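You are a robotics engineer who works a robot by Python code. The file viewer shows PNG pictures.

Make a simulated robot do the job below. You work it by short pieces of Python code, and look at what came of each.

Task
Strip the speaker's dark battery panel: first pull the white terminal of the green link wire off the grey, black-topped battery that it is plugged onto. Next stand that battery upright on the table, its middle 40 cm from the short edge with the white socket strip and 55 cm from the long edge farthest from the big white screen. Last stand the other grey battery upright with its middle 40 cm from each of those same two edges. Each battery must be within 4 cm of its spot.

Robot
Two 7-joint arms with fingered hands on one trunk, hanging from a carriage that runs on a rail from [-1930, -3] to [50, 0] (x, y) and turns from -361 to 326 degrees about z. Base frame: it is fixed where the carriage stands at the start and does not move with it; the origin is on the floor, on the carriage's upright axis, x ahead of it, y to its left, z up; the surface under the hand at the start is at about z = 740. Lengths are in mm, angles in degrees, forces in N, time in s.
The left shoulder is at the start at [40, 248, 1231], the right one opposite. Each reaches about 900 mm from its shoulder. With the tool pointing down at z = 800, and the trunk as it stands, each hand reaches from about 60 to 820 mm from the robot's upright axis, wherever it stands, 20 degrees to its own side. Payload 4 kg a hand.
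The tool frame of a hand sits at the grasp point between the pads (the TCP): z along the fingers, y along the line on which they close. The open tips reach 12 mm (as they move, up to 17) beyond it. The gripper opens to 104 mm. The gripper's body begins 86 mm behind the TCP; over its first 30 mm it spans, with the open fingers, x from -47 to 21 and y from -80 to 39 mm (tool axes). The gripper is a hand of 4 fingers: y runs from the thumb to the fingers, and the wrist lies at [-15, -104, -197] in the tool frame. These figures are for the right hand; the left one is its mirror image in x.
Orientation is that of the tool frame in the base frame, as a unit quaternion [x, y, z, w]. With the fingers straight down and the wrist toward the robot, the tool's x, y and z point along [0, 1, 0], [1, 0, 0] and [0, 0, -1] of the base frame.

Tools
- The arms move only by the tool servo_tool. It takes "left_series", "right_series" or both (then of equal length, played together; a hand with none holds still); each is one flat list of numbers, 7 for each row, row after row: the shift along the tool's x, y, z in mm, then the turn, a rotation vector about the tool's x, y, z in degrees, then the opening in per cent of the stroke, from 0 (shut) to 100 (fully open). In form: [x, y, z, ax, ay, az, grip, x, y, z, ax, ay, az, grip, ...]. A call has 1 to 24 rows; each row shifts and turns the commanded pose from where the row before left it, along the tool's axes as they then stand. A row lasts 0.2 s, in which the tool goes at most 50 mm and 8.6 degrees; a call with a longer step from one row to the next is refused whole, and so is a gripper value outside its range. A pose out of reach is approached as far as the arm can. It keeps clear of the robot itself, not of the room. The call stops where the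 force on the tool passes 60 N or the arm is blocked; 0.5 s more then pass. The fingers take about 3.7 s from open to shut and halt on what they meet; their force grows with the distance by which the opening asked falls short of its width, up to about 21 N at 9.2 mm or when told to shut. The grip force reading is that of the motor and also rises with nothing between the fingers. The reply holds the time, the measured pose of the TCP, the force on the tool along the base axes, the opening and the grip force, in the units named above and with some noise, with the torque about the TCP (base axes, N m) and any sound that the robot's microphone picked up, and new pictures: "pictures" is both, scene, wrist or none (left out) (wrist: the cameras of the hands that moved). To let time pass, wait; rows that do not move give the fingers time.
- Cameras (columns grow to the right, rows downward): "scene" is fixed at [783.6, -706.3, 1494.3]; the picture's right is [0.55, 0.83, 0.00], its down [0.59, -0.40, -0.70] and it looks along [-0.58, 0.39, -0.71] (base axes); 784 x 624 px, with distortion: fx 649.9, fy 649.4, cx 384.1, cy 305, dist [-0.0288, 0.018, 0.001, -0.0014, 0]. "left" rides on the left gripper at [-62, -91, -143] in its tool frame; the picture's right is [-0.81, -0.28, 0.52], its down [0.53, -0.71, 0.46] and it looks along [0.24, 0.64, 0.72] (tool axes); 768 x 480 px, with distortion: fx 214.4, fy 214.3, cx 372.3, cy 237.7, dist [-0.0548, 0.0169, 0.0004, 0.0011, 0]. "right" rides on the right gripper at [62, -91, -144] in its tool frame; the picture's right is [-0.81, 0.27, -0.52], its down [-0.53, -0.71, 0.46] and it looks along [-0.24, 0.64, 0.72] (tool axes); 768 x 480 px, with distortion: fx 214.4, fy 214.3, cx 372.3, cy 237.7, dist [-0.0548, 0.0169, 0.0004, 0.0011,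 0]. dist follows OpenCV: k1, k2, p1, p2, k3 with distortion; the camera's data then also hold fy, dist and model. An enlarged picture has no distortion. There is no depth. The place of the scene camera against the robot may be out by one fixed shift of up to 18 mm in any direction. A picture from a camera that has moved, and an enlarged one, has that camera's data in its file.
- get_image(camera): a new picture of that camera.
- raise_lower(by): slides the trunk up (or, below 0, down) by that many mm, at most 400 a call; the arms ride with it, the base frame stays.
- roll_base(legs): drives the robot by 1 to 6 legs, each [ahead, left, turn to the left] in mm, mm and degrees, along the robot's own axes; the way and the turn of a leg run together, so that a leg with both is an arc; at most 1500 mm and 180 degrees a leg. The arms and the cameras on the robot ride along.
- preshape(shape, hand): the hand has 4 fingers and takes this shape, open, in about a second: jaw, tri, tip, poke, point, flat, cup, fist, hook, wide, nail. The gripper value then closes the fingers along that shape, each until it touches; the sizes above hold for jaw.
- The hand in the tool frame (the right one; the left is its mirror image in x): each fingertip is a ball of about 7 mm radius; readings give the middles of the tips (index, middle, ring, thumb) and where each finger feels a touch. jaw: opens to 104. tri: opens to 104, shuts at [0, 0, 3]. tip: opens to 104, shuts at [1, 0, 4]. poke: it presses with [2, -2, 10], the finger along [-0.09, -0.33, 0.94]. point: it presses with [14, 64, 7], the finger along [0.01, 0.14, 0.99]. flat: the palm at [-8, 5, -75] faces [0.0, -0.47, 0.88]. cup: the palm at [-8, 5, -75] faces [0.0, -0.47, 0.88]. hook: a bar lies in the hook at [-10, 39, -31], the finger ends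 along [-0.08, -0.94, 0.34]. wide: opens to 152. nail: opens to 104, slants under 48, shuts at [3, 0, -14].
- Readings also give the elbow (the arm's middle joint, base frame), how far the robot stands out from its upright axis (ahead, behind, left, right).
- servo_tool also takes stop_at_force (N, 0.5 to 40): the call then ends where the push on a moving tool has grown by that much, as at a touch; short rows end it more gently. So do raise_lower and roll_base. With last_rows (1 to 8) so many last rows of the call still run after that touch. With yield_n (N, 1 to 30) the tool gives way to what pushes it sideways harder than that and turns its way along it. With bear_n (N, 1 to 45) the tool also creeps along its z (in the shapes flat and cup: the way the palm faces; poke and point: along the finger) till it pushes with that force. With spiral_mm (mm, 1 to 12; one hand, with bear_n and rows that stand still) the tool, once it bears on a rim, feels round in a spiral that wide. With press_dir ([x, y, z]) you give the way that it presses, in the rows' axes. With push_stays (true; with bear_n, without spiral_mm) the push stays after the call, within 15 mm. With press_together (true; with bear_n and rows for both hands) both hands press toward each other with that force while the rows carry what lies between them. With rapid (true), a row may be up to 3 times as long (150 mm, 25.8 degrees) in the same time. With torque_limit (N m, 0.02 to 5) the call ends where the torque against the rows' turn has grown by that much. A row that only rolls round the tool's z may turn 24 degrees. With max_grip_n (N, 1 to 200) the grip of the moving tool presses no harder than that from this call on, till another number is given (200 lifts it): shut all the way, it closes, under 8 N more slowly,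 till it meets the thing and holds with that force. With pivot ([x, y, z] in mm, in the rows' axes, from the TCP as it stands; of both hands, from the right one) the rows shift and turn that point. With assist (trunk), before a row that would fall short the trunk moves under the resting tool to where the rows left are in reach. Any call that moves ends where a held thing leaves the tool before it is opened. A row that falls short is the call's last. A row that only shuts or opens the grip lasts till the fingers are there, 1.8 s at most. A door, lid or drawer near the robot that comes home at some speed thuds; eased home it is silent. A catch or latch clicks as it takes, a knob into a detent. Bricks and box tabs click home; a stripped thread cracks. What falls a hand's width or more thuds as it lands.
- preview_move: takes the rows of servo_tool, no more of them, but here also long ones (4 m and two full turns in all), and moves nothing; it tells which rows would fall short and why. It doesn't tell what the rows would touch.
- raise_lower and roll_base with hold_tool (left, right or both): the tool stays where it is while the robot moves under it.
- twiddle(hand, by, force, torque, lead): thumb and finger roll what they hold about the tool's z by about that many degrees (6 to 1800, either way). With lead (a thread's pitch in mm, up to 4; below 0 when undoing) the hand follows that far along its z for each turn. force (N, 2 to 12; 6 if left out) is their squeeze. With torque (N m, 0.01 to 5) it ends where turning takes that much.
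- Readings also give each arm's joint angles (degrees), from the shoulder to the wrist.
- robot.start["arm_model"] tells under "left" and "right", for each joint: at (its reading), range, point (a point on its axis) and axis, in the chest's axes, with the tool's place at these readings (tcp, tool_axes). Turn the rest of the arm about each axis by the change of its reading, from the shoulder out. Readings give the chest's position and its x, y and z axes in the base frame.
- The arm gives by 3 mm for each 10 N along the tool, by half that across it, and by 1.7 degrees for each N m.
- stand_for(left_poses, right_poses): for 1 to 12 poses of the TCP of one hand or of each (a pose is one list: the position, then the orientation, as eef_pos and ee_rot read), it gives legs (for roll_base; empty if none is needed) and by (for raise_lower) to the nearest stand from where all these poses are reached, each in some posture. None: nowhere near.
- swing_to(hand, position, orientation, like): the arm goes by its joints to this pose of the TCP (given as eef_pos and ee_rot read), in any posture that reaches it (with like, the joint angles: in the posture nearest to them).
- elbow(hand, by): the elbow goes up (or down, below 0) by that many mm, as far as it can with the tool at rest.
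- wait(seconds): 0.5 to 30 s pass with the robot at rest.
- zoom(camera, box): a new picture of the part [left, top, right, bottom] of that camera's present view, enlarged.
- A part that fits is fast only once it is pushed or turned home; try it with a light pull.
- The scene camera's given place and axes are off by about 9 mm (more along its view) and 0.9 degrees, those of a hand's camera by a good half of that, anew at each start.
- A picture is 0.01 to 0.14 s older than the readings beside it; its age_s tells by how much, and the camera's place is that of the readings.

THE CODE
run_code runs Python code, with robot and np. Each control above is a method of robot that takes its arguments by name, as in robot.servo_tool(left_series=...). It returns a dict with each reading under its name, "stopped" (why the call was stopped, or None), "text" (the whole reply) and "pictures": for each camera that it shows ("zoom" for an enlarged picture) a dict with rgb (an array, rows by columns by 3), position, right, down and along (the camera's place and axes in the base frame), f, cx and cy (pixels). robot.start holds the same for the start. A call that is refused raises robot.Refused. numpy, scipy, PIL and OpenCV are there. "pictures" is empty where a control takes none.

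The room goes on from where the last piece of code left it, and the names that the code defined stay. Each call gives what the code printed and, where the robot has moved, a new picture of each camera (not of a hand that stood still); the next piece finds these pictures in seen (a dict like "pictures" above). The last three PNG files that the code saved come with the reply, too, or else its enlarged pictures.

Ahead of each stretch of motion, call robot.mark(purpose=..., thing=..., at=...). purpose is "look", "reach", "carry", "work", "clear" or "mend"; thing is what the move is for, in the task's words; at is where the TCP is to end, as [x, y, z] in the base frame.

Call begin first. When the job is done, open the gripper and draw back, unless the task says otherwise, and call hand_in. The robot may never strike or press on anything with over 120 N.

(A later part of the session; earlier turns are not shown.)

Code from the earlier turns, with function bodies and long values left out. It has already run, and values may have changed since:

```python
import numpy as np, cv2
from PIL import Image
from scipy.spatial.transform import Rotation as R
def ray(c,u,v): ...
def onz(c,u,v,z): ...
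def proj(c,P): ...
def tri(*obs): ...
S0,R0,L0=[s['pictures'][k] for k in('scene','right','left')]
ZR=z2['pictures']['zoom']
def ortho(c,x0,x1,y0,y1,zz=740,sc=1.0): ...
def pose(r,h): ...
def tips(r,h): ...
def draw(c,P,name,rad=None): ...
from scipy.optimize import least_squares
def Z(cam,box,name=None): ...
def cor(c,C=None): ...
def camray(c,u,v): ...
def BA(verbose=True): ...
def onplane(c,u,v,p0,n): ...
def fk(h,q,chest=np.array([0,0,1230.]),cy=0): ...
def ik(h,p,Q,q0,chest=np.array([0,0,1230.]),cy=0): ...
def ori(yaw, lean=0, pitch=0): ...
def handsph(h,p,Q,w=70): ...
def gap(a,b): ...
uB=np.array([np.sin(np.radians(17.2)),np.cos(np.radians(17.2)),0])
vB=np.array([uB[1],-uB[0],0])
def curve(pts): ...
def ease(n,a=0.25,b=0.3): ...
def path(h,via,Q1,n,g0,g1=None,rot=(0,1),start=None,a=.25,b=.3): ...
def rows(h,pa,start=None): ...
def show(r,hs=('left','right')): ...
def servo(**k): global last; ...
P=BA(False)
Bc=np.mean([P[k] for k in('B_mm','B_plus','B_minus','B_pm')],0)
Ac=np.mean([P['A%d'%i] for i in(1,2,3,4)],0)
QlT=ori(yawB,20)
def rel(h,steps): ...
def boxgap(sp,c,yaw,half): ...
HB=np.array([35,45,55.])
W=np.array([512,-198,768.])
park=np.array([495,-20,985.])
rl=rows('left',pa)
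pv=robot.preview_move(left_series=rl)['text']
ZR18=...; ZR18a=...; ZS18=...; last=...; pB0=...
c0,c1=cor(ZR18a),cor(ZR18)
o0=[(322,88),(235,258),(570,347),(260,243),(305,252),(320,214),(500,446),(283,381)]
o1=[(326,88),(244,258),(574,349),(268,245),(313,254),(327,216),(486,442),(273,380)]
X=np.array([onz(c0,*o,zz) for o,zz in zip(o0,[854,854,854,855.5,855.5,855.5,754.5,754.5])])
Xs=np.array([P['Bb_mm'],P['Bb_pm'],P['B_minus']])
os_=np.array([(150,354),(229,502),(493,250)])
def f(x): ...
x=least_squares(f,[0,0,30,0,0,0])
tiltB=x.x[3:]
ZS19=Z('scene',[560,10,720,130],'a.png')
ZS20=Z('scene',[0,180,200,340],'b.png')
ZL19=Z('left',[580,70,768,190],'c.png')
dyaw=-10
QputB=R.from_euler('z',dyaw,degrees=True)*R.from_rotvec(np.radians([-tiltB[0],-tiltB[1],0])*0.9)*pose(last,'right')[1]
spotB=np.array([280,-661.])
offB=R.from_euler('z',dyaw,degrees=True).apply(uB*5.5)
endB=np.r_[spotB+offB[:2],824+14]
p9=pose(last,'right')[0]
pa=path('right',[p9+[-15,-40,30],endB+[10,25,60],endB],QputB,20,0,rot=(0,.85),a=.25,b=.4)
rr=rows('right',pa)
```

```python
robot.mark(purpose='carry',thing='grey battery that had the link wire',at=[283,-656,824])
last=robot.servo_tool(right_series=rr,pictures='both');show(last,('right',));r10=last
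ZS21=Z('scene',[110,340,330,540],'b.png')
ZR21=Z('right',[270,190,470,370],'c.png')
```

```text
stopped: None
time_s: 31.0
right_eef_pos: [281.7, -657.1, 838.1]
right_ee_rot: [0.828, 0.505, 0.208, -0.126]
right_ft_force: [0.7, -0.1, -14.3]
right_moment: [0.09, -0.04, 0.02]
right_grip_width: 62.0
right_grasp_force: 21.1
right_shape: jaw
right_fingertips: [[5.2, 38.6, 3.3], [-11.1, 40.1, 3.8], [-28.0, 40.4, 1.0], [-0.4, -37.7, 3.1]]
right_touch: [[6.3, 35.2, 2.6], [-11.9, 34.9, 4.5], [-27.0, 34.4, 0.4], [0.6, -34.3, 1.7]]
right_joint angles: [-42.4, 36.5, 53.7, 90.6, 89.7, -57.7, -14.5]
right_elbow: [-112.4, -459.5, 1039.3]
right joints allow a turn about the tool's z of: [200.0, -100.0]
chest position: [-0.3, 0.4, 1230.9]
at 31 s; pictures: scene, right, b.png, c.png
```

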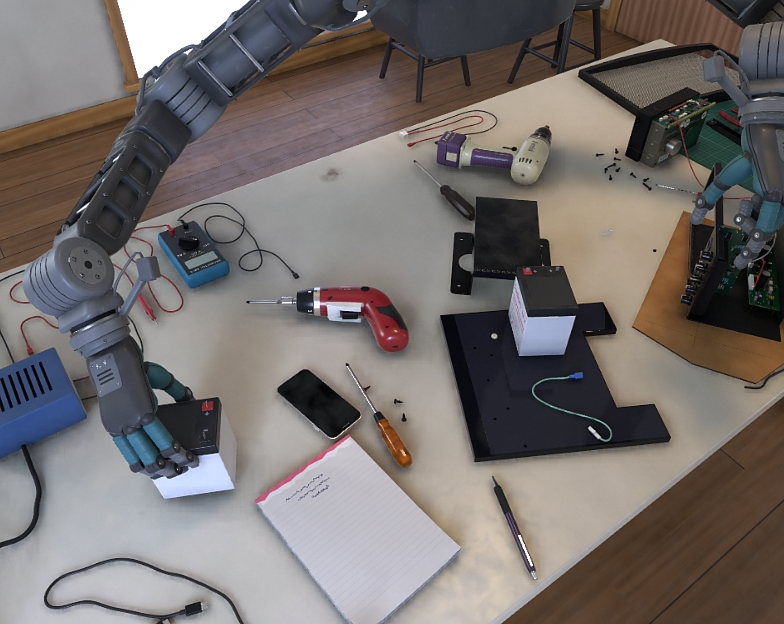

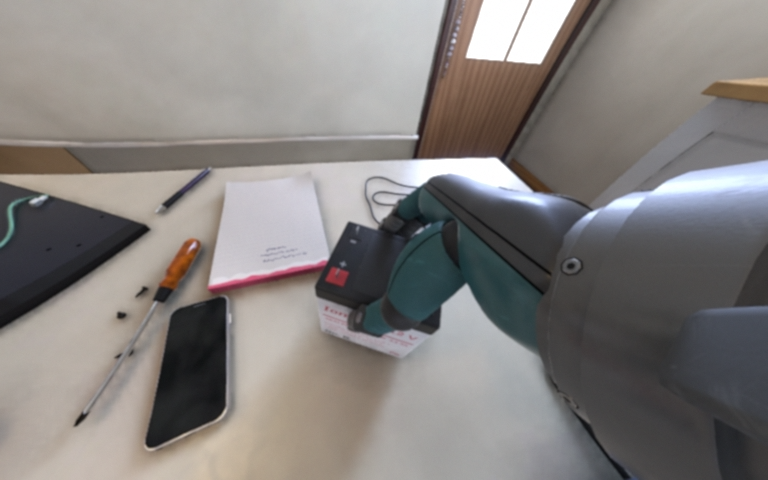

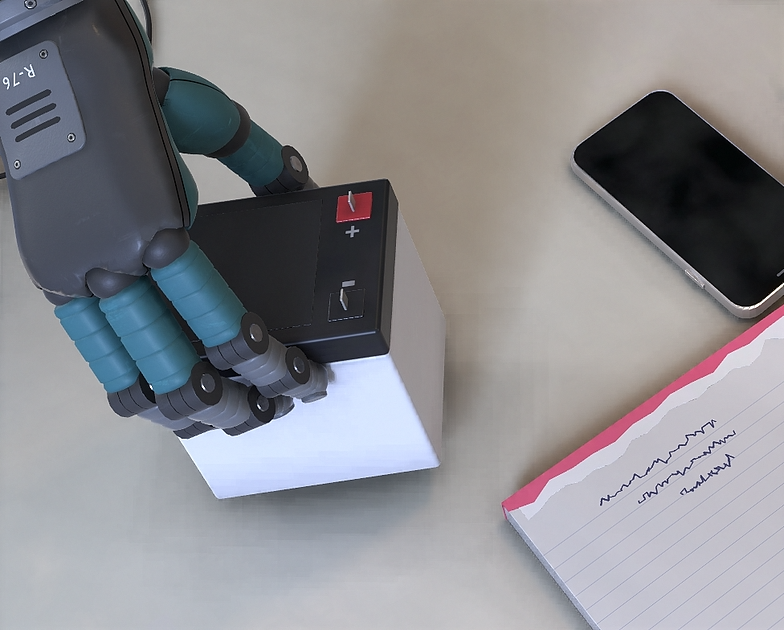

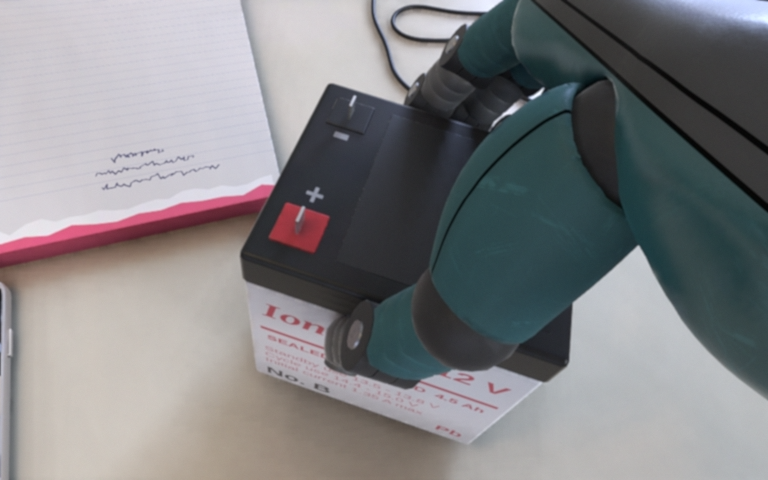

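```python
c1=cor(ZR21)
o1=[(330,83),(241,256),(570,364),(268,238),(315,252),(329,216),(470,443),(256,372)]
Xs=np.array([P['Bb_pm'],P['B_minus'],P['B_plus'],P['B_minus']-[0,0,99.5]]);os_=np.array([(218,499),(380,333),(388,180),(439,466)])
x=least_squares(f,[-165,-380,0,0,0,-10]);print(x.x,np.abs(x.fun).max())
Rb=R.from_rotvec(np.radians(x.x[3:]));print('up',Rb.apply([0,0,1]))
for a_ in(-1,1):
    for b_ in(-1,1): print(a_,b_,Rb.apply(Bc-[0,0,99.8]+a_*45*uB+b_*35*vB-pB0)+pB0+x.x[:3])
ZR22=Z('right',[440,130,568,210],'c.png')
R10=r10['pictures']['right'];R10['cam']='right'
print(onz(cor(R10),497,157.5,743),onz(cor(R10),530,188,743),tri((cor(R10),497,157.5),(cor(ZR),367,125),(cor(ZL19),228,94)))
```

```text
[   2.259 -129.597 -221.801   62.081   17.379   67.446] 576.7596401163867
up [ 0.695 -0.522  0.495]
-1 -1 [ 397.075 -401.99   524.433]
-1 1 [ 436.761 -344.534  529.317]
1 -1 [ 357.226 -381.09   602.377]
1 1 [ 396.912 -323.634  607.26 ]
[  628.855 -1069.015   743.   ] [  497.738 -1067.962   743.   ] (array([  634.7, -1073.6,   739. ]), [1.4, 2.3, 2.3])
at 31 s; pictures: c.png
```

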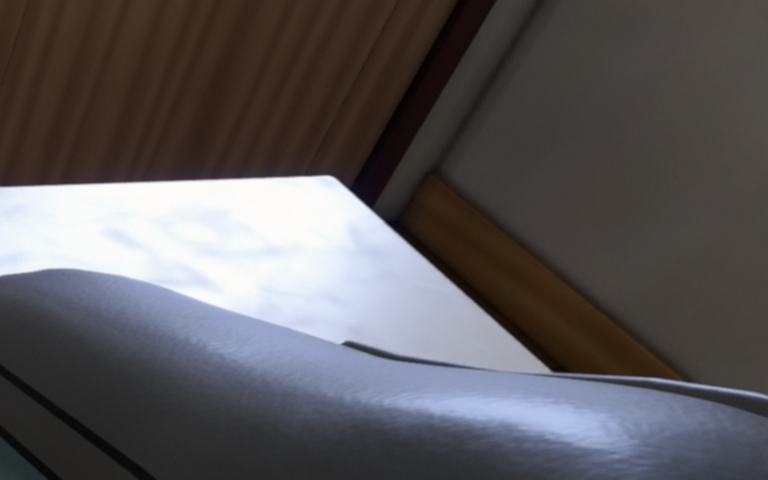

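```python
def f(x):
    Tf=lambda X_:R.from_rotvec(np.radians(x[3:])).apply(X_-pB0)+pB0+x[:3]
    return np.r_[(proj(c1,Tf(X))-o1).ravel(),(proj(cor(ZS21),Tf(Xs))-os_).ravel()]
x=least_squares(f,[-165,-380,0,0,0,-10]);print(x.x,np.abs(x.fun).max())
Rb=R.from_rotvec(np.radians(x.x[3:]));print('up',Rb.apply([0,0,1]))
for a_ in(-1,1):
    for b_ in(-1,1): print(a_,b_,Rb.apply(Bc-[0,0,99.8]+a_*45*uB+b_*35*vB-pB0)+pB0+x.x[:3])
print([onz(cor(ZR22),*p,743).round() for p in[(332,175),(555,372),(0,187)]])
```

```text
[-165.391 -383.552    0.924    4.374   -0.735   -9.223] 10.363617339982852
up [-0.019 -0.075  0.997]
-1 -1 [ 228.242 -683.28   751.836]
-1 1 [ 290.937 -714.392  750.686]
1 -1 [ 268.234 -602.94   758.63 ]
1 1 [ 330.93  -634.052  757.479]
[array([  626., -1065.,   743.]), array([  483., -1066.,   743.]), array([ 626., -902.,  743.])]
at 31 s; pictures: none, as the robot has not moved
```

```python
st=[([0,-2,-3.5],0),([0,-1,-3.5],0),([.7,1.7,-2.3],0),([.7,1.7,-2.3],0),([.6,1.5,-2.0],0),([0,0,-2],0),([0,0,-2],0),([0,0,-2],0),([0,0,-2],0)]
last=robot.servo_tool(right_series=rel('right',st),stop_at_force=13,pictures='none');show(last,('right',));r11=last
ZS23=Z('scene',[110,340,330,540],'b.png')
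ZR23=Z('right',[270,190,470,370],'c.png')
```

```text
stopped: stopped in row 9 (right hand): the force on the tool changed by as much as was asked; the commanded pose now lies on the row's line, as far along as the tool got
time_s: 33.6
right_eef_pos: [283.3, -654.8, 823.4]
right_ee_rot: [0.827, 0.507, 0.21, -0.122]
right_ft_force: [1.2, 0.2, -8.1]
right_moment: [-0.01, -0.01, 0.01]
right_grip_width: 62.0
right_grasp_force: 20.8
right_shape: jaw
right_fingertips: [[6.6, 39.3, 4.8], [-11.1, 40.1, 3.8], [-28.5, 40.1, -0.5], [-0.4, -37.7, 3.1]]
right_touch: [[6.1, 35.2, 3.1], [-10.6, 35.0, 3.3], [-28.2, 34.5, 1.2], [0.2, -34.2, 2.3]]
right_joint angles: [-41.1, 35.7, 52.2, 89.4, 89.4, -56.7, -16.5]
right_elbow: [-108.9, -459.1, 1028.6]
right joints allow a turn about the tool's z of: [200.0, -100.0]
chest position: [0.1, 0.1, 1230.9]
stopped in row 9 (right hand): the force on the tool changed by as much as was asked; the commanded pose now lies on the row's line, as far along as the tool got
at 34 s; pictures: scene, right, b.png, c.png
```

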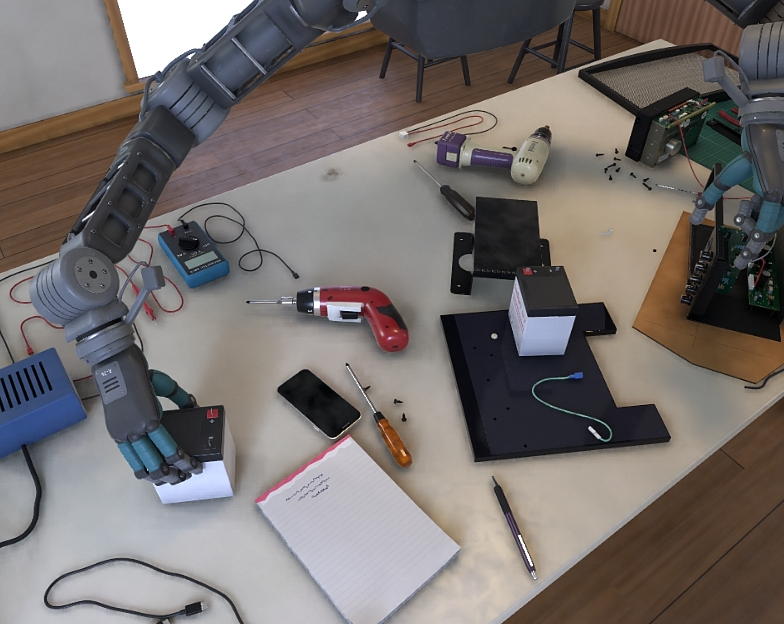

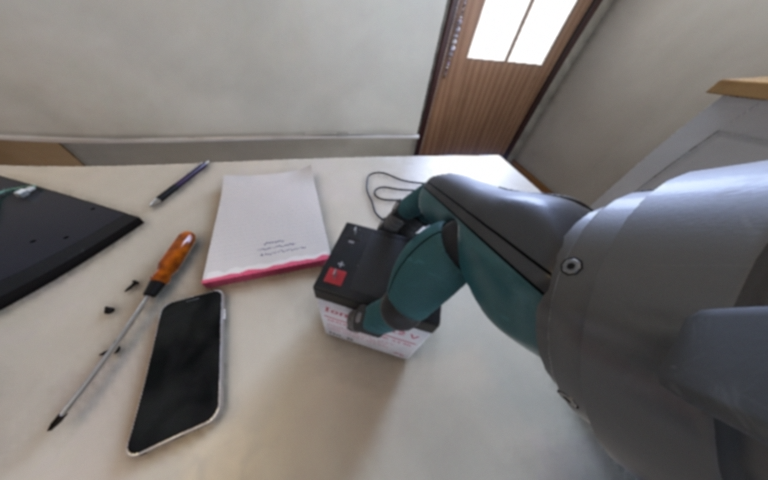

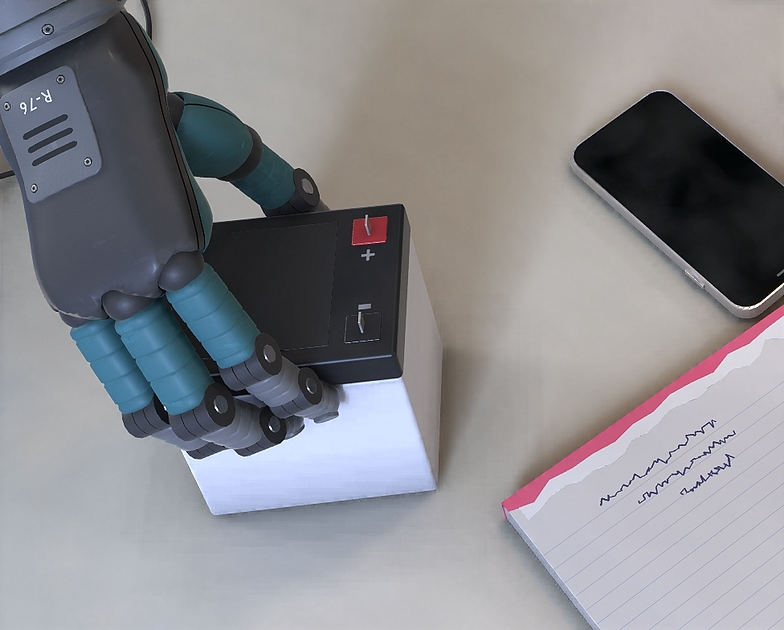

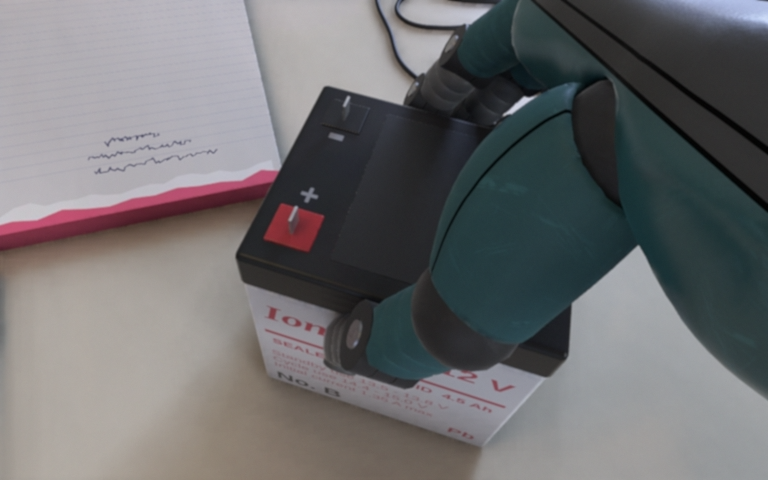

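```python
p11=pose(last,'right')[0]
robot.mark(purpose='clear',thing='grey battery that had the link wire',at=[float(x) for x in (p11+[0,0,58]).round()])
last=robot.servo_tool(right_series=rel('right',[([0,0,-1],0),([0,0,0],84),([0,0,7],88),([0,0,14],92),([0,0,19],96),([0,0,19],100)]),pictures='none');show(last,('right',))
dA=(P['A1']+P['A2']-P['A3']-P['A4'])/2;dA[2]=0;uA=dA/np.linalg.norm(dA);yawA=np.degrees(np.arctan2(uA[1],uA[0]))-90;vA=np.array([uA[1],-uA[0],0]);print(yawA)
QA=ori(yawA,0);gA=Ac+uA*2+[0.4,0,-21]
p_=pose(last,'right')[0]
pa=path('right',[p_+[3,25,50],gA+[-8,-60,115],gA+[0,0,58]],QA,19,100,rot=(.03,.97),a=.2,b=.3)
rr=rows('right',pa);pv=robot.preview_move(right_series=rr)['text'];print(pv)
print([(gap(handsph('right',p,Q,104),handsph('left',*pose(last,'left')))[0],boxgap(handsph('right',p,Q,104),Ac-[0,0,47],yawA,HB)[0],boxgap(handsph('right',p,Q,104),np.array([280,-660,797]),-27,HB)[0]) for p,Q,g in pa])
```

```text
stopped: None
time_s: 36.5
right_eef_pos: [283.6, -656.2, 879.7]
right_ee_rot: [0.828, 0.506, 0.208, -0.125]
right_ft_force: [-0.8, -0.1, -0.1]
right_moment: [-0.04, 0.03, 0.02]
right_grip_width: 96.3
right_grasp_force: 0.0
right_shape: jaw
right_fingertips: [[5.2, 58.1, 3.1], [-12.1, 60.2, 3.5], [-28.2, 59.2, 0.7], [-0.2, -59.3, 2.8]]
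right_joint angles: [-44.6, 37.1, 58.2, 95.4, 89.2, -60.9, -9.8]
right_elbow: [-117.9, -466.1, 1049.3]
right joints allow a turn about the tool's z of: [190.0, -110.0]
chest position: [0.1, -0.5, 1231.0]
57.40053017249889
right rows 19 max step 38.2 6.6
every row is in reach
right fingertips at the last pose, as now bent (base frame): [[375.0, -85.0, 888.0], [391.0, -94.0, 888.0], [405.0, -102.0, 891.0], [317.0, -187.0, 889.0]]
[(np.float64(625.9), 446.0, 23.1), (np.float64(614.7), 436.9, 28.8), (np.float64(595.3), 420.7, 38.5), (np.float64(566.7), 395.3, 50.1), (np.float64(534.6), 360.4, 76.4), (np.float64(491.1), 318.4, 111.6), (np.float64(448.1), 276.5, 141.1), (np.float64(405.8), 235.0, 168.7), (np.float64(364.5), 194.5, 197.4), (np.float64(324.6), 155.5, 226.9), (np.float64(283.3), 119.1, 257.1), (np.float64(242.7), 87.4, 287.7), (np.float64(204.4), 65.8, 316.0), (np.float64(171.2), 54.7, 339.6), (np.float64(145.3), 44.8, 358.7), (np.float64(125.4), 34.7, 372.6), (np.float64(114.6), 28.6, 380.9), (np.float64(110.4), 27.0, 384.1), (np.float64(109.3), 26.8, 385.0)]
at 36 s; pictures: scene, right
```

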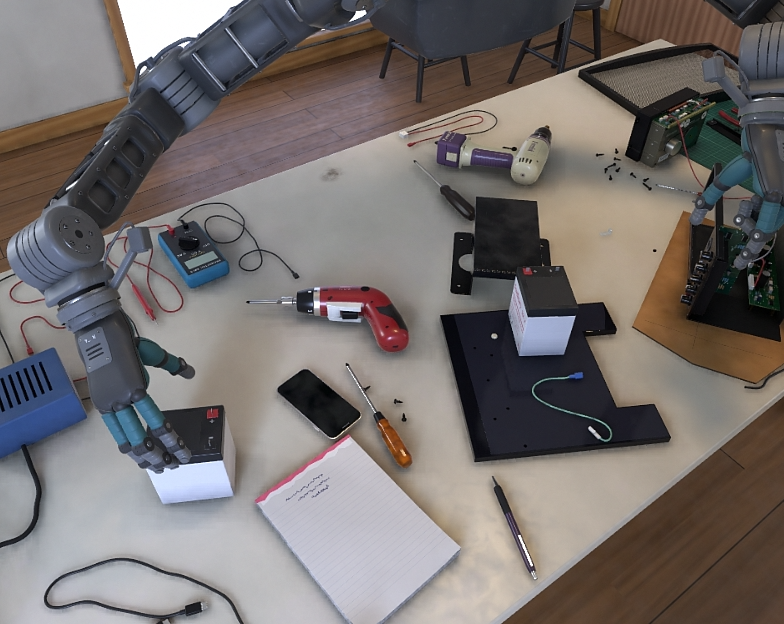

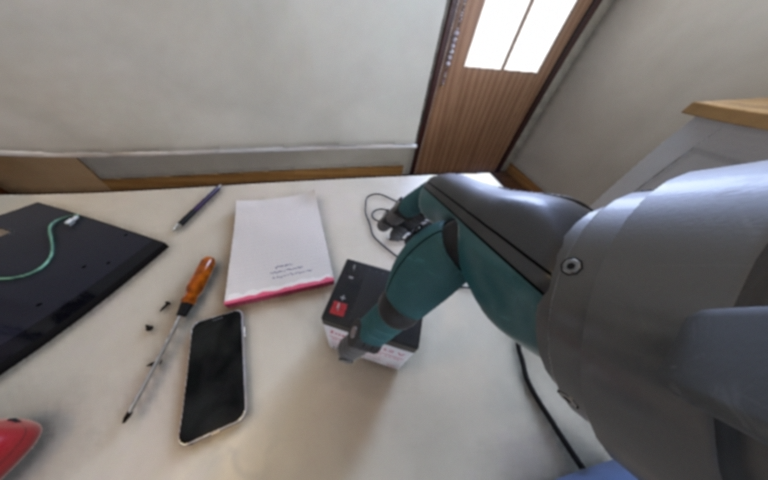

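```python
robot.mark(purpose='reach',thing='other grey battery',at=[float(x) for x in gA.round()])
last=robot.servo_tool(right_series=rr,pictures='none');show(last);r12=last
AP=[P['A%d'%i] for i in(1,2,3,4)]
ZR24=Z('right',[250,190,490,400]);draw(cor(ZR24),AP,'a.png')
ZS24=Z('scene',[470,190,640,370]);draw(cor(ZS24),tips(last,'right'),'b.png',7)
```

```text
stopped: None
time_s: 40.6
left_eef_pos: [494.3, -17.9, 984.1]
left_ee_rot: [0.794, 0.582, -0.14, 0.102]
left_ft_force: [0.5, 0.2, 0.0]
left_moment: [0.0, 0.01, 0.03]
left_grip_width: 74.5
left_grasp_force: 0.1
left_shape: tip
left_fingertips: [[0.1, 42.9, 3.6], [8.4, -3.9, -47.2], [24.9, -7.7, -55.0], [-0.1, -43.8, 2.5]]
left_joint angles: [56.1, 34.0, -64.4, 114.9, 46.2, -69.2, 61.7]
left_elbow: [285.1, 404.7, 1086.6]
right_eef_pos: [347.9, -138.3, 891.9]
right_ee_rot: [0.279, 0.96, -0.001, 0.002]
right_ft_force: [0.3, -0.1, 0.2]
right_moment: [0.01, -0.02, 0.03]
right_grip_width: 96.3
right_grasp_force: 0.0
right_shape: jaw
right_fingertips: [[5.2, 58.1, 3.1], [-12.1, 60.2, 3.5], [-28.2, 59.2, 0.7], [-0.2, -59.3, 2.8]]
right_joint angles: [2.4, 51.7, -26.7, 138.0, 51.0, -67.6, -5.3]
right_elbow: [74.8, -496.4, 1019.5]
right joints allow a turn about the tool's z of: [30.0, -210.0]
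chest position: [1.4, -0.2, 1230.1]
at 41 s; pictures: scene, right, a.png, b.png
```

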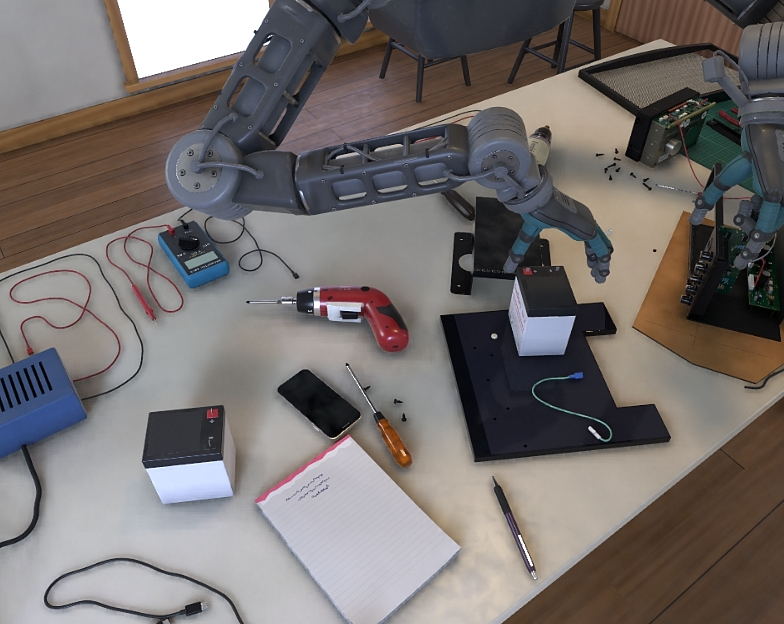

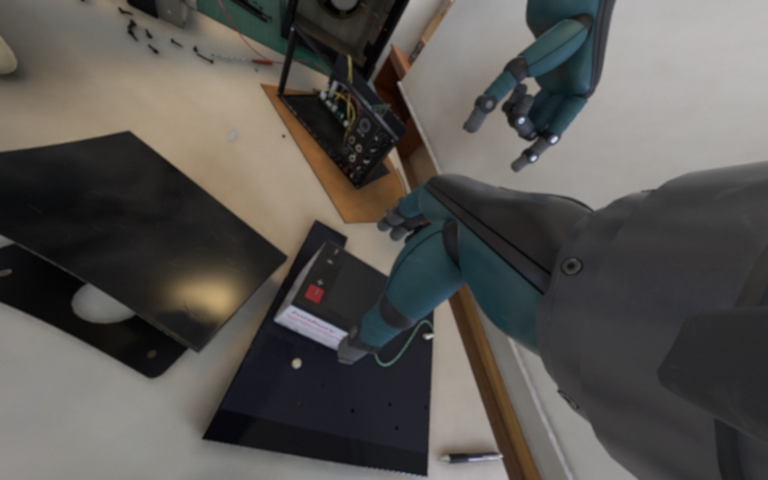

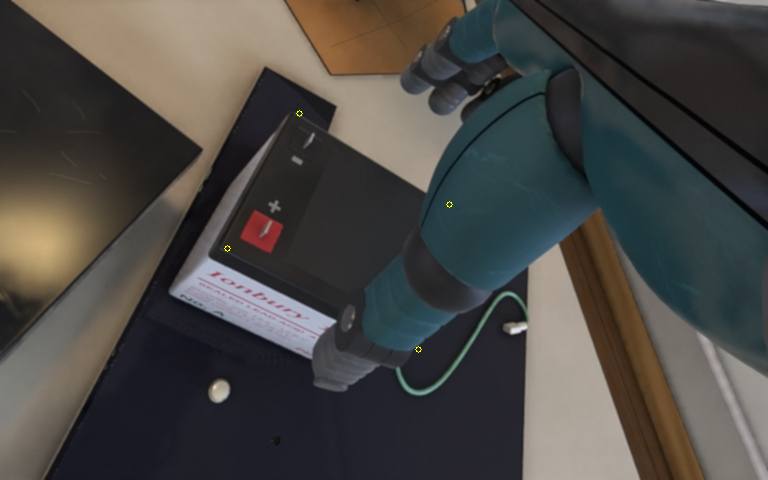

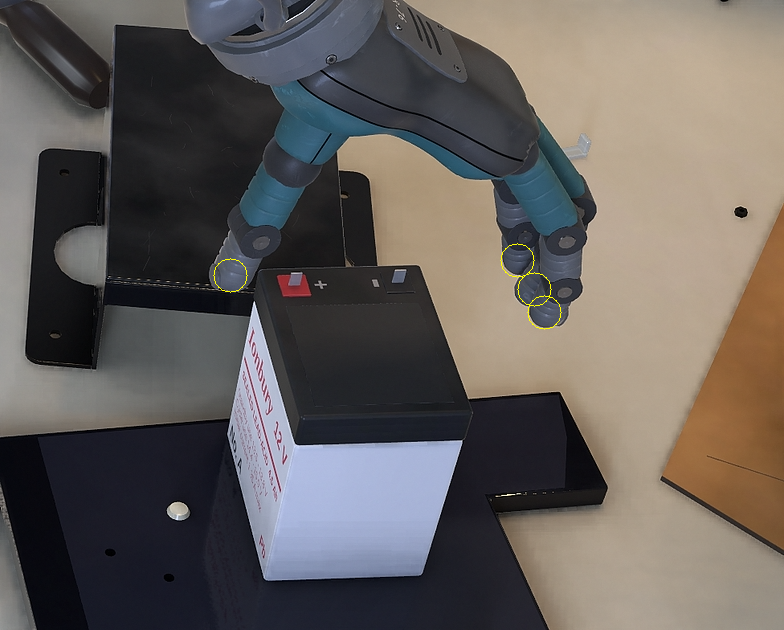

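```python
c_=cor(ZR24)
for k,uv in dict(A1=(212,252),A2=(291,112),p8=(265,67),p7=(337,106),knob=(219,390),hole2=(276,441)).items():
    d=onz(c_,*uv,P[k][2])-P[k];print(k,d,round(d@uA,1),round(d@vA,1))
pp=tri((c_,274,206),(cor(ZS24),320,285));mm=tri((c_,297,160),(cor(ZS24),376,283));print(pp,mm)
print('B marks rel. centre',[((P[k]-Bc)@uB,(P[k]-Bc)@vB) for k in('plus','minus')])
print('A marks',[((p-Ac)@uA,(p-Ac)@vA) for p in(pp[0],mm[0],onz(c_,274,206,855.5),onz(c_,297,160,855.5))])
```

```text
A1 [-5.498 -1.013  0.   ] 4.1 -3.8
A2 [-4.054  0.081  0.   ] 3.5 -2.1
p8 [-2.991 -0.185  0.   ] 2.4 -1.8
p7 [-2.791  0.92   0.   ] 2.8 -0.7
knob [-3.389  0.838  0.   ] 3.3 -1.1
hole2 [22.791 11.502  0.   ] -13.0 22.0
(array([ 314.7, -129.2,  852.1]), [0.3, 0.3]) (array([ 327.3, -109.2,  852.3]), [0.4, 0.4])
B marks rel. centre [(np.float64(32.10629933869686), np.float64(-10.494341169645265)), (np.float64(32.28026491012179), np.float64(12.55561445347312))]
A marks [(np.float64(35.31464231886552), np.float64(-10.049980095579368)), (np.float64(35.474939092320376), np.float64(13.587581219929048)), (np.float64(35.939985935706034), np.float64(-11.96451041729363)), (np.float64(36.06983147478608), np.float64(11.302869868080766))]
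at 41 s; pictures: none, as the robot has not moved
```

```python
Ac2=Ac+3*uA-0.3*vA
gA=Ac2+2*uA+[0,0,-22]
pa=path('right',[gA+[0,0,25],gA],QA,5,100,84)+[(gA,QA,0)]
robot.mark(purpose='reach',thing='other grey battery',at=[float(x) for x in gA.round()])
last=robot.servo_tool(right_series=rows('right',pa),pictures='none');show(last,('right',));r13=last
ZR25=Z('right',[250,190,470,390],'a.png')
ZS25=Z('scene',[470,210,640,380],'b.png')
```

```text
right rows 6 max step 16.1 0.1
stopped: None
time_s: 43.1
right_eef_pos: [345.9, -141.0, 830.6]
right_ee_rot: [0.284, 0.959, -0.004, 0.001]
right_ft_force: [-2.1, -3.1, -0.1]
right_moment: [-0.08, 0.05, -0.06]
right_grip_width: 78.0
right_grasp_force: 20.8
right_shape: jaw
right_fingertips: [[5.9, 40.4, 5.8], [-11.2, 41.2, 4.1], [-27.3, 44.6, 0.9], [0.0, -38.8, 3.8]]
right_touch: [[7.2, 37.3, -21.0], [-10.9, 37.3, 3.8], -, [0.2, -32.8, 3.3]]
right_joint angles: [-2.0, 50.3, -30.5, 131.9, 45.3, -60.3, -8.6]
right_elbow: [58.5, -488.8, 1009.9]
right joints allow a turn about the tool's z of: [130.0, -210.0]
chest position: [1.1, -0.6, 1230.1]
at 43 s; pictures: scene, right, a.png, b.png
```

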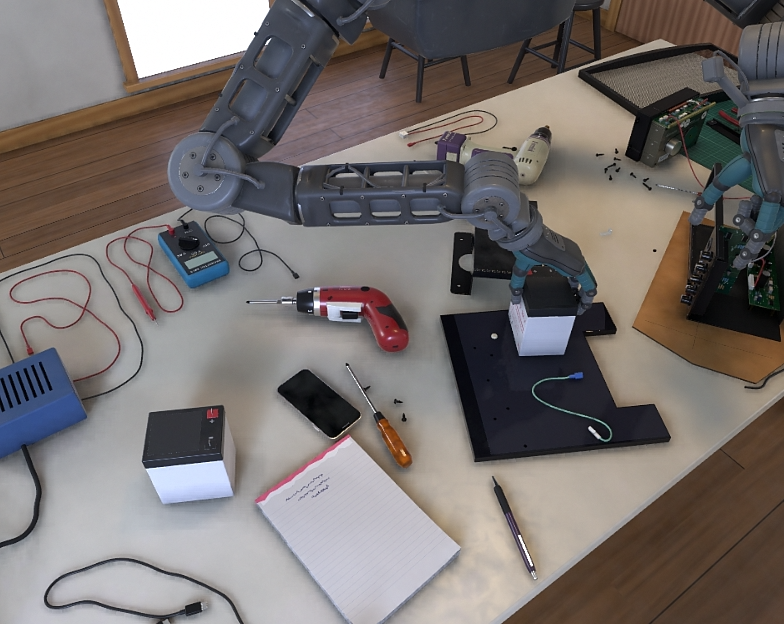

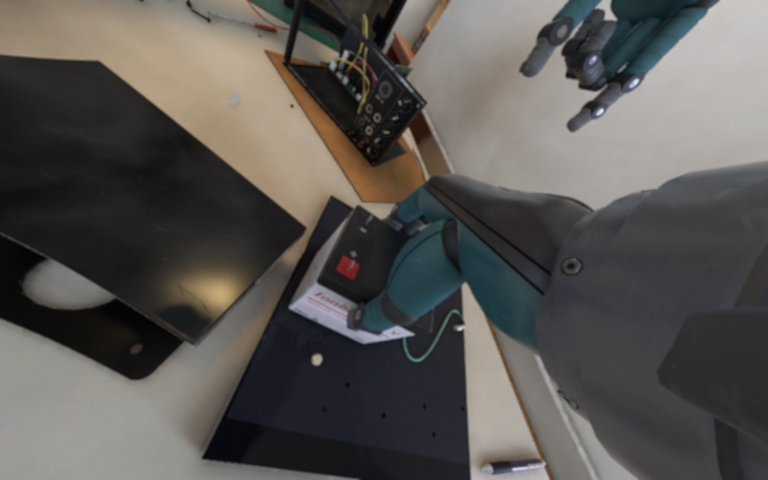

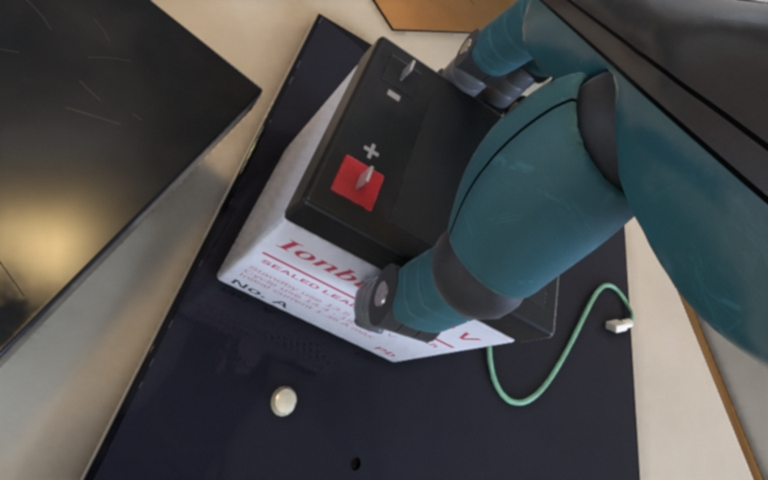

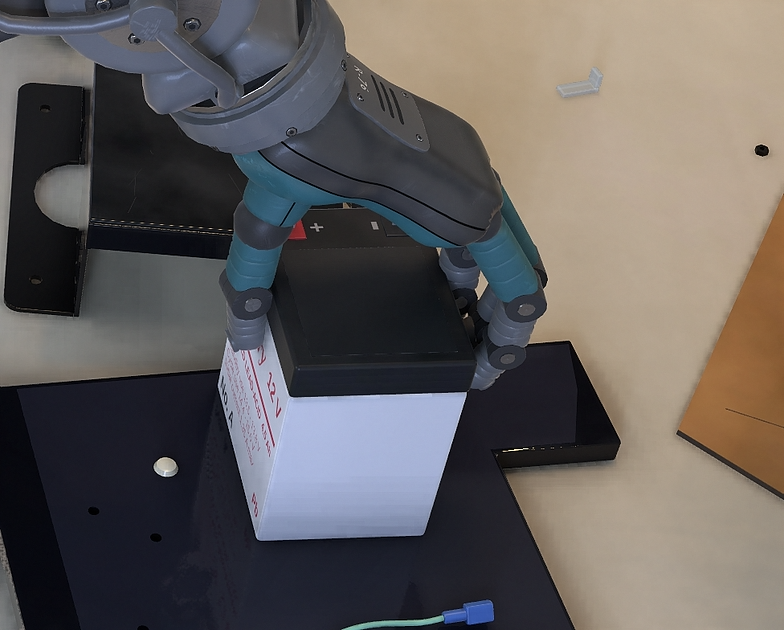

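```python
last=robot.wait(seconds=0.5);show(last,('right',))
```

```text
stopped: None
time_s: 43.6
right_eef_pos: [346.0, -140.8, 830.3]
right_ee_rot: [0.284, 0.959, -0.003, 0.002]
right_ft_force: [-1.7, -3.7, 0.4]
right_mean force: [-1.08, -2.69, 0.42]
right_moment: [-0.04, 0.01, 0.0]
right_grip_width: 72.1
right_grasp_force: 21.0
right_shape: jaw
right_fingertips: [[5.9, 40.4, 5.8], [-11.3, 41.1, 4.3], [-27.9, 43.3, 1.1], [0.0, -38.8, 3.8]]
right_touch: [[5.5, 35.5, 5.3], [-10.0, 35.6, 4.1], -, [1.9, -33.4, 3.4]]
right_joint angles: [-2.1, 50.3, -30.5, 131.9, 45.4, -60.1, -8.8]
right_elbow: [58.5, -488.8, 1009.9]
chest position: [1.2, -0.5, 1230.1]
at 44 s; pictures: scene, right
```

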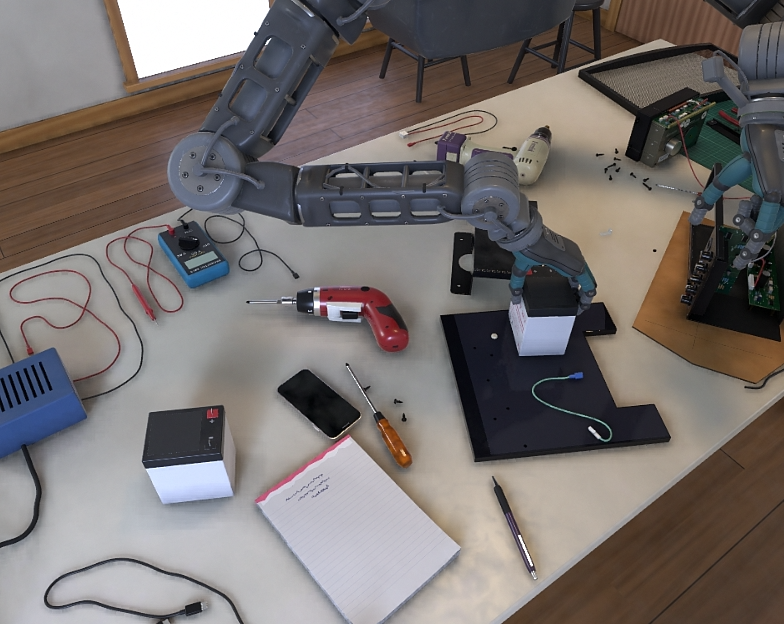

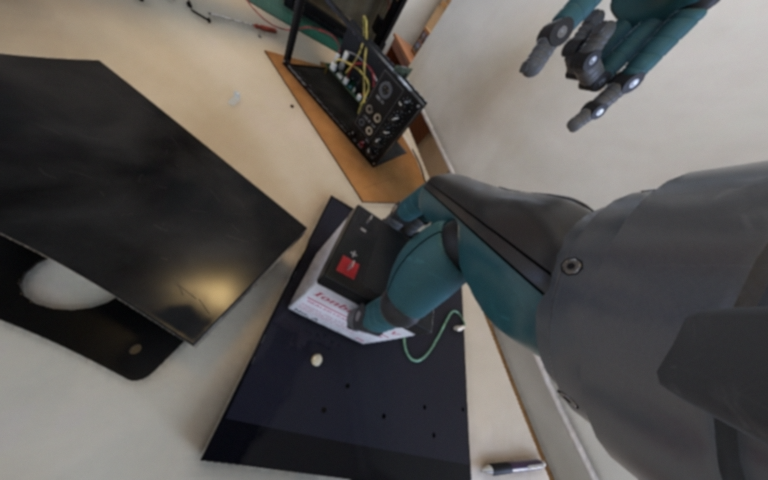

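```python
pA0,QA0=pose(last,'right');ZR26a=Z('right',[250,190,470,390])
robot.mark(purpose='carry',thing='other grey battery',at=[129,-662,821])
last=robot.servo_tool(right_series=rel('right',[([0,0,dz],0) for dz in(1.5,3,5,7,7,5)]),pictures='none');show(last,('right',));r14=last
ZR26=Z('right',[250,190,470,390]);Image.fromarray(np.vstack([ZR26a['rgb'],ZR26['rgb']])).save('c.png')
ZS26=Z('scene',[470,200,640,370],'b.png')
```

```text
stopped: None
time_s: 45.9
right_eef_pos: [346.8, -134.8, 860.7]
right_ee_rot: [0.283, 0.959, -0.001, 0.001]
right_ft_force: [-0.4, 0.2, -15.5]
right_moment: [-0.04, 0.01, 0.01]
right_grip_width: 65.5
right_grasp_force: 21.5
right_shape: jaw
right_fingertips: [[6.7, 41.0, 4.9], [-11.3, 41.1, 4.3], [-26.8, 42.2, 1.6], [1.2, -36.1, 3.9]]
right_touch: [[6.5, 35.8, 5.1], [-10.7, 37.3, 3.6], [-26.4, 37.3, 0.0], [0.8, -32.9, 3.0]]
right_joint angles: [-0.3, 49.9, -28.2, 135.0, 47.5, -64.6, -7.2]
right_elbow: [68.9, -487.7, 1013.7]
right joints allow a turn about the tool's z of: [120.0, -210.0]
chest position: [1.0, 0.2, 1230.3]
at 46 s; pictures: scene, right, c.png, b.png
```

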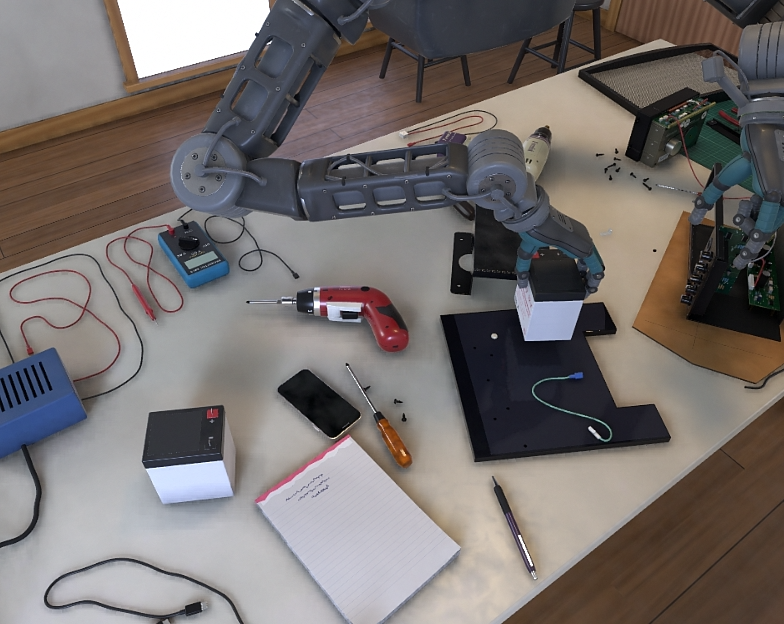

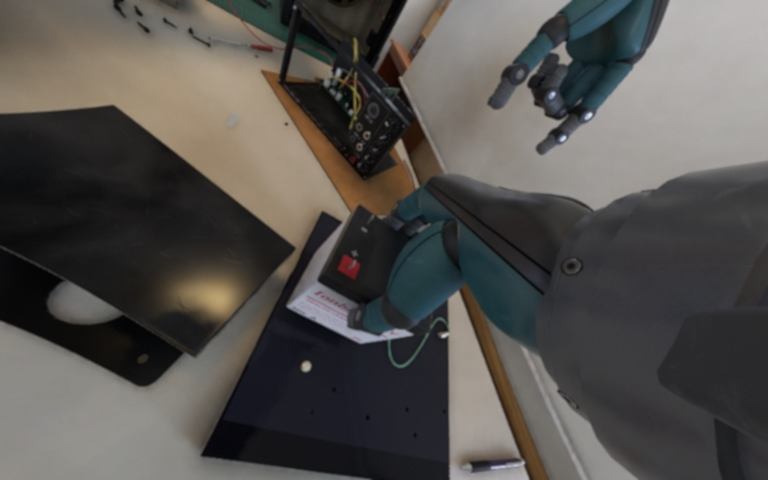

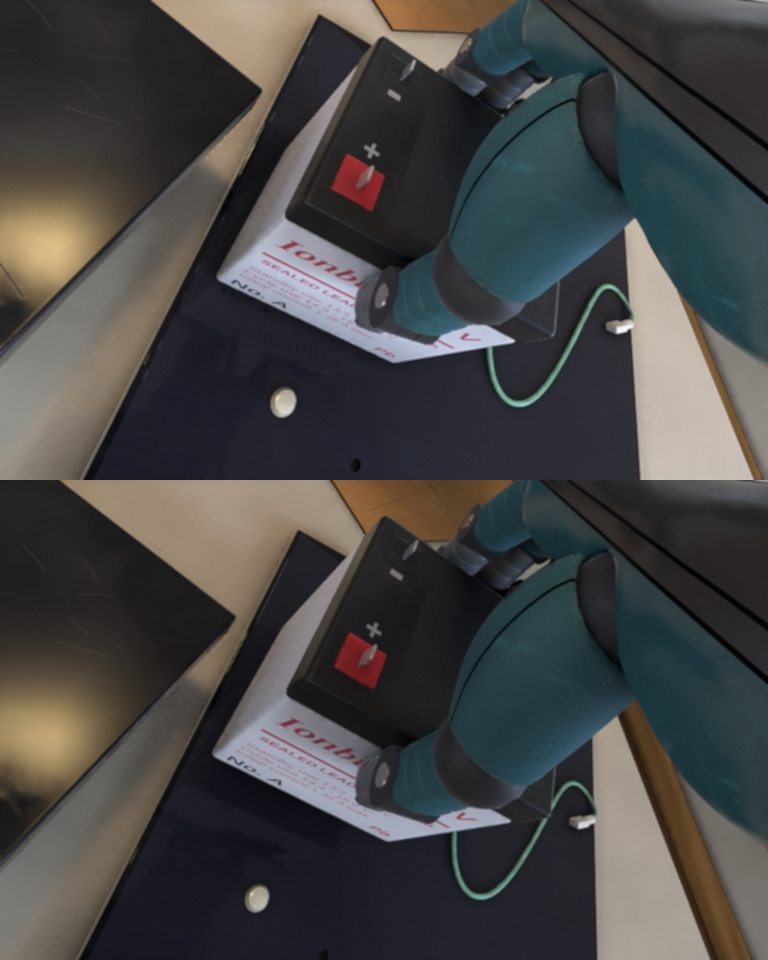

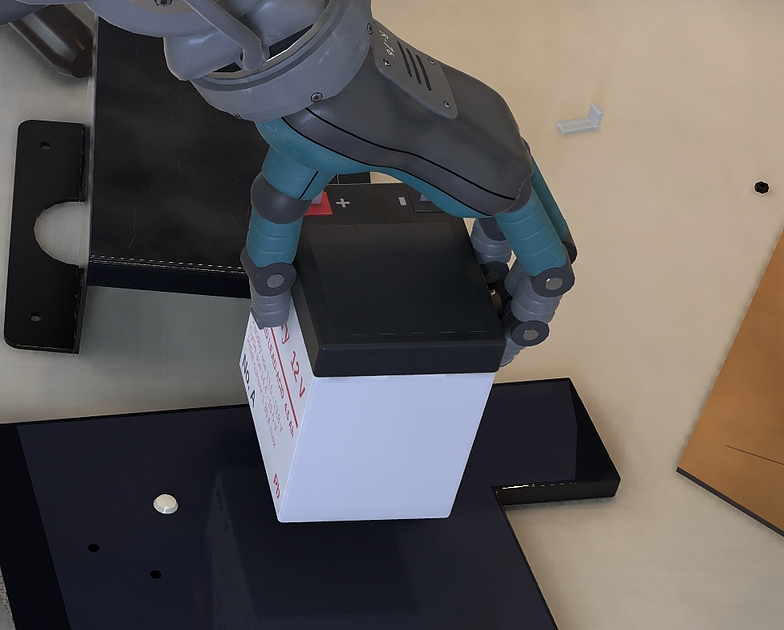

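```python
spotA=np.array([129,-664.]);yP=-15
QputA=ori(yP,0)
endA=np.r_[spotA,0]+QputA.apply([2,-2,0]);endA[2]=820.5+11
p_=pose(last,'right')[0]
pa=path('right',[p_+[0,-25,55],[280,-330,925],endA+[0,45,75],endA],QputA,24,0,rot=(.04,.9),a=.22,b=.36)
rr=rows('right',pa);print(np.array([p[0] for p in pa]).round());print(robot.preview_move(right_series=rr)['text'])
print([boxgap(handsph('right',p,Q,90),np.array([280,-660,797]),-27,HB)[0] for p,Q,g in pa[-10:]])
```

```text
right rows 24 max step 36.4 4.9
[[ 347. -136.  864.]
 [ 346. -141.  873.]
 [ 344. -152.  886.]
 [ 340. -171.  901.]
 [ 331. -198.  913.]
 [ 319. -231.  919.]
 [ 305. -265.  921.]
 [ 291. -298.  922.]
 [ 276. -331.  922.]
 [ 260. -364.  921.]
 [ 244. -397.  920.]
 [ 227. -429.  918.]
 [ 210. -461.  917.]
 [ 193. -493.  914.]
 [ 177. -526.  910.]
 [ 162. -557.  902.]
 [ 150. -585.  893.]
 [ 140. -608.  882.]
 [ 134. -627.  870.]
 [ 130. -641.  858.]
 [ 128. -651.  847.]
 [ 128. -657.  839.]
 [ 128. -660.  833.]
 [ 128. -662.  832.]]
right hand would fall short: row 6, 7, 8, 9 (row 6: joint 4 at its end (1 is at the shoulder); short by 37.0 mm and 5.0 degrees; another posture of the arm reaches the last pose; with assist the robot looks for a place from which the rows are in reach)
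right fingertips at the last pose, as now bent (base frame): [[169.0, -668.0, 823.0], [165.0, -684.0, 824.0], [162.0, -700.0, 827.0], [93.0, -652.0, 824.0]]
[78.4, 69.1, 62.5, 55.3, 48.9, 46.2, 45.4, 44.6, 43.6, 43.3]
at 46 s; pictures: scene
```

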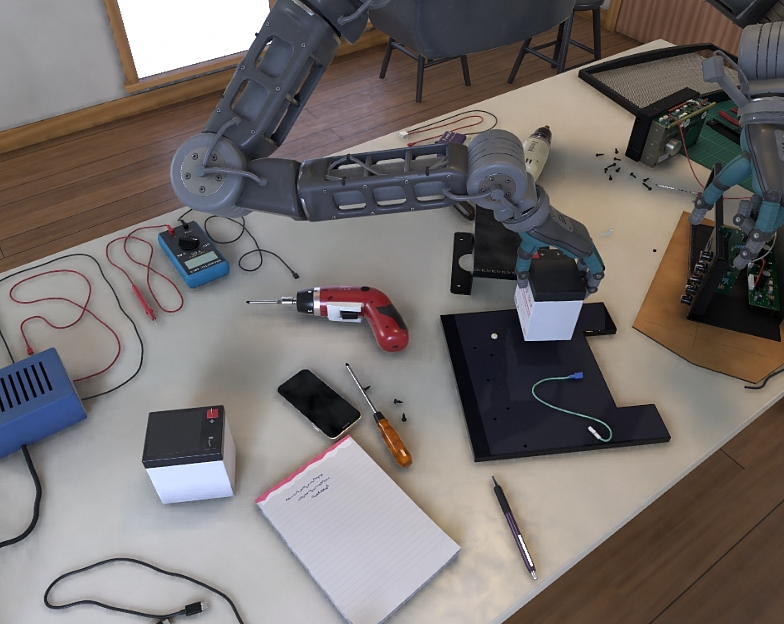

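```python
pa=path('right',[p_+[5,-30,30],[355,-335,892],[235,-480,895],endA+[3,50,55],endA],QputA,24,0,rot=(.12,.95),a=.22,b=.36)
rr=rows('right',pa);q=np.array(last['right_joint angles'])
for p,Q,g in pa:
    q,e=ik('right',p,Q,q);print(p.round(),q.round(),round(e,1),round(np.linalg.norm(p[:2]-[280,-660])),boxgap(handsph('right',p,Q,90),np.array([280,-660,797]),-27,HB)[0])
print(robot.preview_move(right_series=rr)['text'])
print('drill handle end',tri((cor(S0),396,333),(cor(R0),122,352)))
```

```text
right rows 24 max step 36.3 5.1
[ 347. -137.  863.] [ -0.  50. -28. 136.  48. -65.  -7.] 0.0 527 372.4
[ 348. -145.  869.] [ -1.  52. -26. 136.  50. -65.  -7.] 0.0 519 368.6
[ 350. -161.  877.] [ -2.  55. -23. 137.  54. -64.  -8.] 0.0 504 360.0
[ 351. -183.  885.] [ -5.  59. -18. 137.  59. -61. -11.] 0.0 482 345.3
[ 352. -214.  890.] [-12.  64. -10. 137.  64. -57. -12.] 0.0 452 324.8
[ 353. -250.  891.] [-25.  64.   5. 137.  66. -57. -14.] 0.0 416 301.1
[ 351. -286.  892.] [-34.  59.  16. 136.  67. -58. -17.] 0.0 380 278.2
[ 343. -322.  892.] [-41.  53.  26. 136.  68. -60. -19.] 0.0 344 246.0
[ 329. -355.  893.] [-47.  48.  33. 136.  69. -61. -22.] 0.0 309 214.9
[ 311. -386.  893.] [-51.  42.  40. 136.  70. -62. -24.] 0.0 275 187.5
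[ 289. -415.  894.] [-55.  36.  46. 136.  71. -63. -26.] 0.0 245 165.9
[ 266. -443.  894.] [-58.  31.  51. 136.  73. -63. -28.] 0.0 217 149.7
[ 243. -471.  894.] [-60.  26.  55. 135.  75. -62. -30.] 0.0 192 121.7
[ 220. -499.  893.] [-62.  23.  59. 133.  76. -62. -32.] 0.0 171 87.2
[ 197. -528.  892.] [-63.  20.  62. 131.  78. -62. -33.] 0.0 156 60.3
[ 175. -556.  890.] [-63.  18.  64. 128.  79. -61. -34.] 0.0 148 52.2
[ 157. -581.  884.] [-63.  17.  66. 124.  80. -61. -34.] 0.0 146 52.6
[ 145. -604.  876.] [-62.  16.  67. 121.  80. -60. -34.] 0.0 146 49.9
[ 136. -623.  865.] [-61.  17.  66. 118.  79. -59. -34.] 0.0 148 46.0
[ 132. -637.  854.] [-60.  17.  66. 115.  78. -57. -33.] 0.0 150 45.9
[ 129. -648.  845.] [-59.  18.  65. 112.  78. -57. -35.] 0.0 151 45.1
[ 128. -656.  838.] [-59.  19.  65. 110.  79. -56. -36.] 0.0 152 44.8
[ 128. -660.  833.] [-58.  19.  65. 108.  79. -56. -37.] 0.0 152 43.6
[ 128. -662.  832.] [-58.  19.  64. 108.  79. -56. -37.] 0.0 152 43.3
every row is in reach
right fingertips at the last pose, as now bent (base frame): [[170.0, -668.0, 823.0], [165.0, -684.0, 824.0], [162.0, -700.0, 827.0], [93.0, -653.0, 824.0]]
drill handle end (array([ 249.8, -331.6,  784.5]), [0.3, 0.3])
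at 46 s; pictures: scene
```

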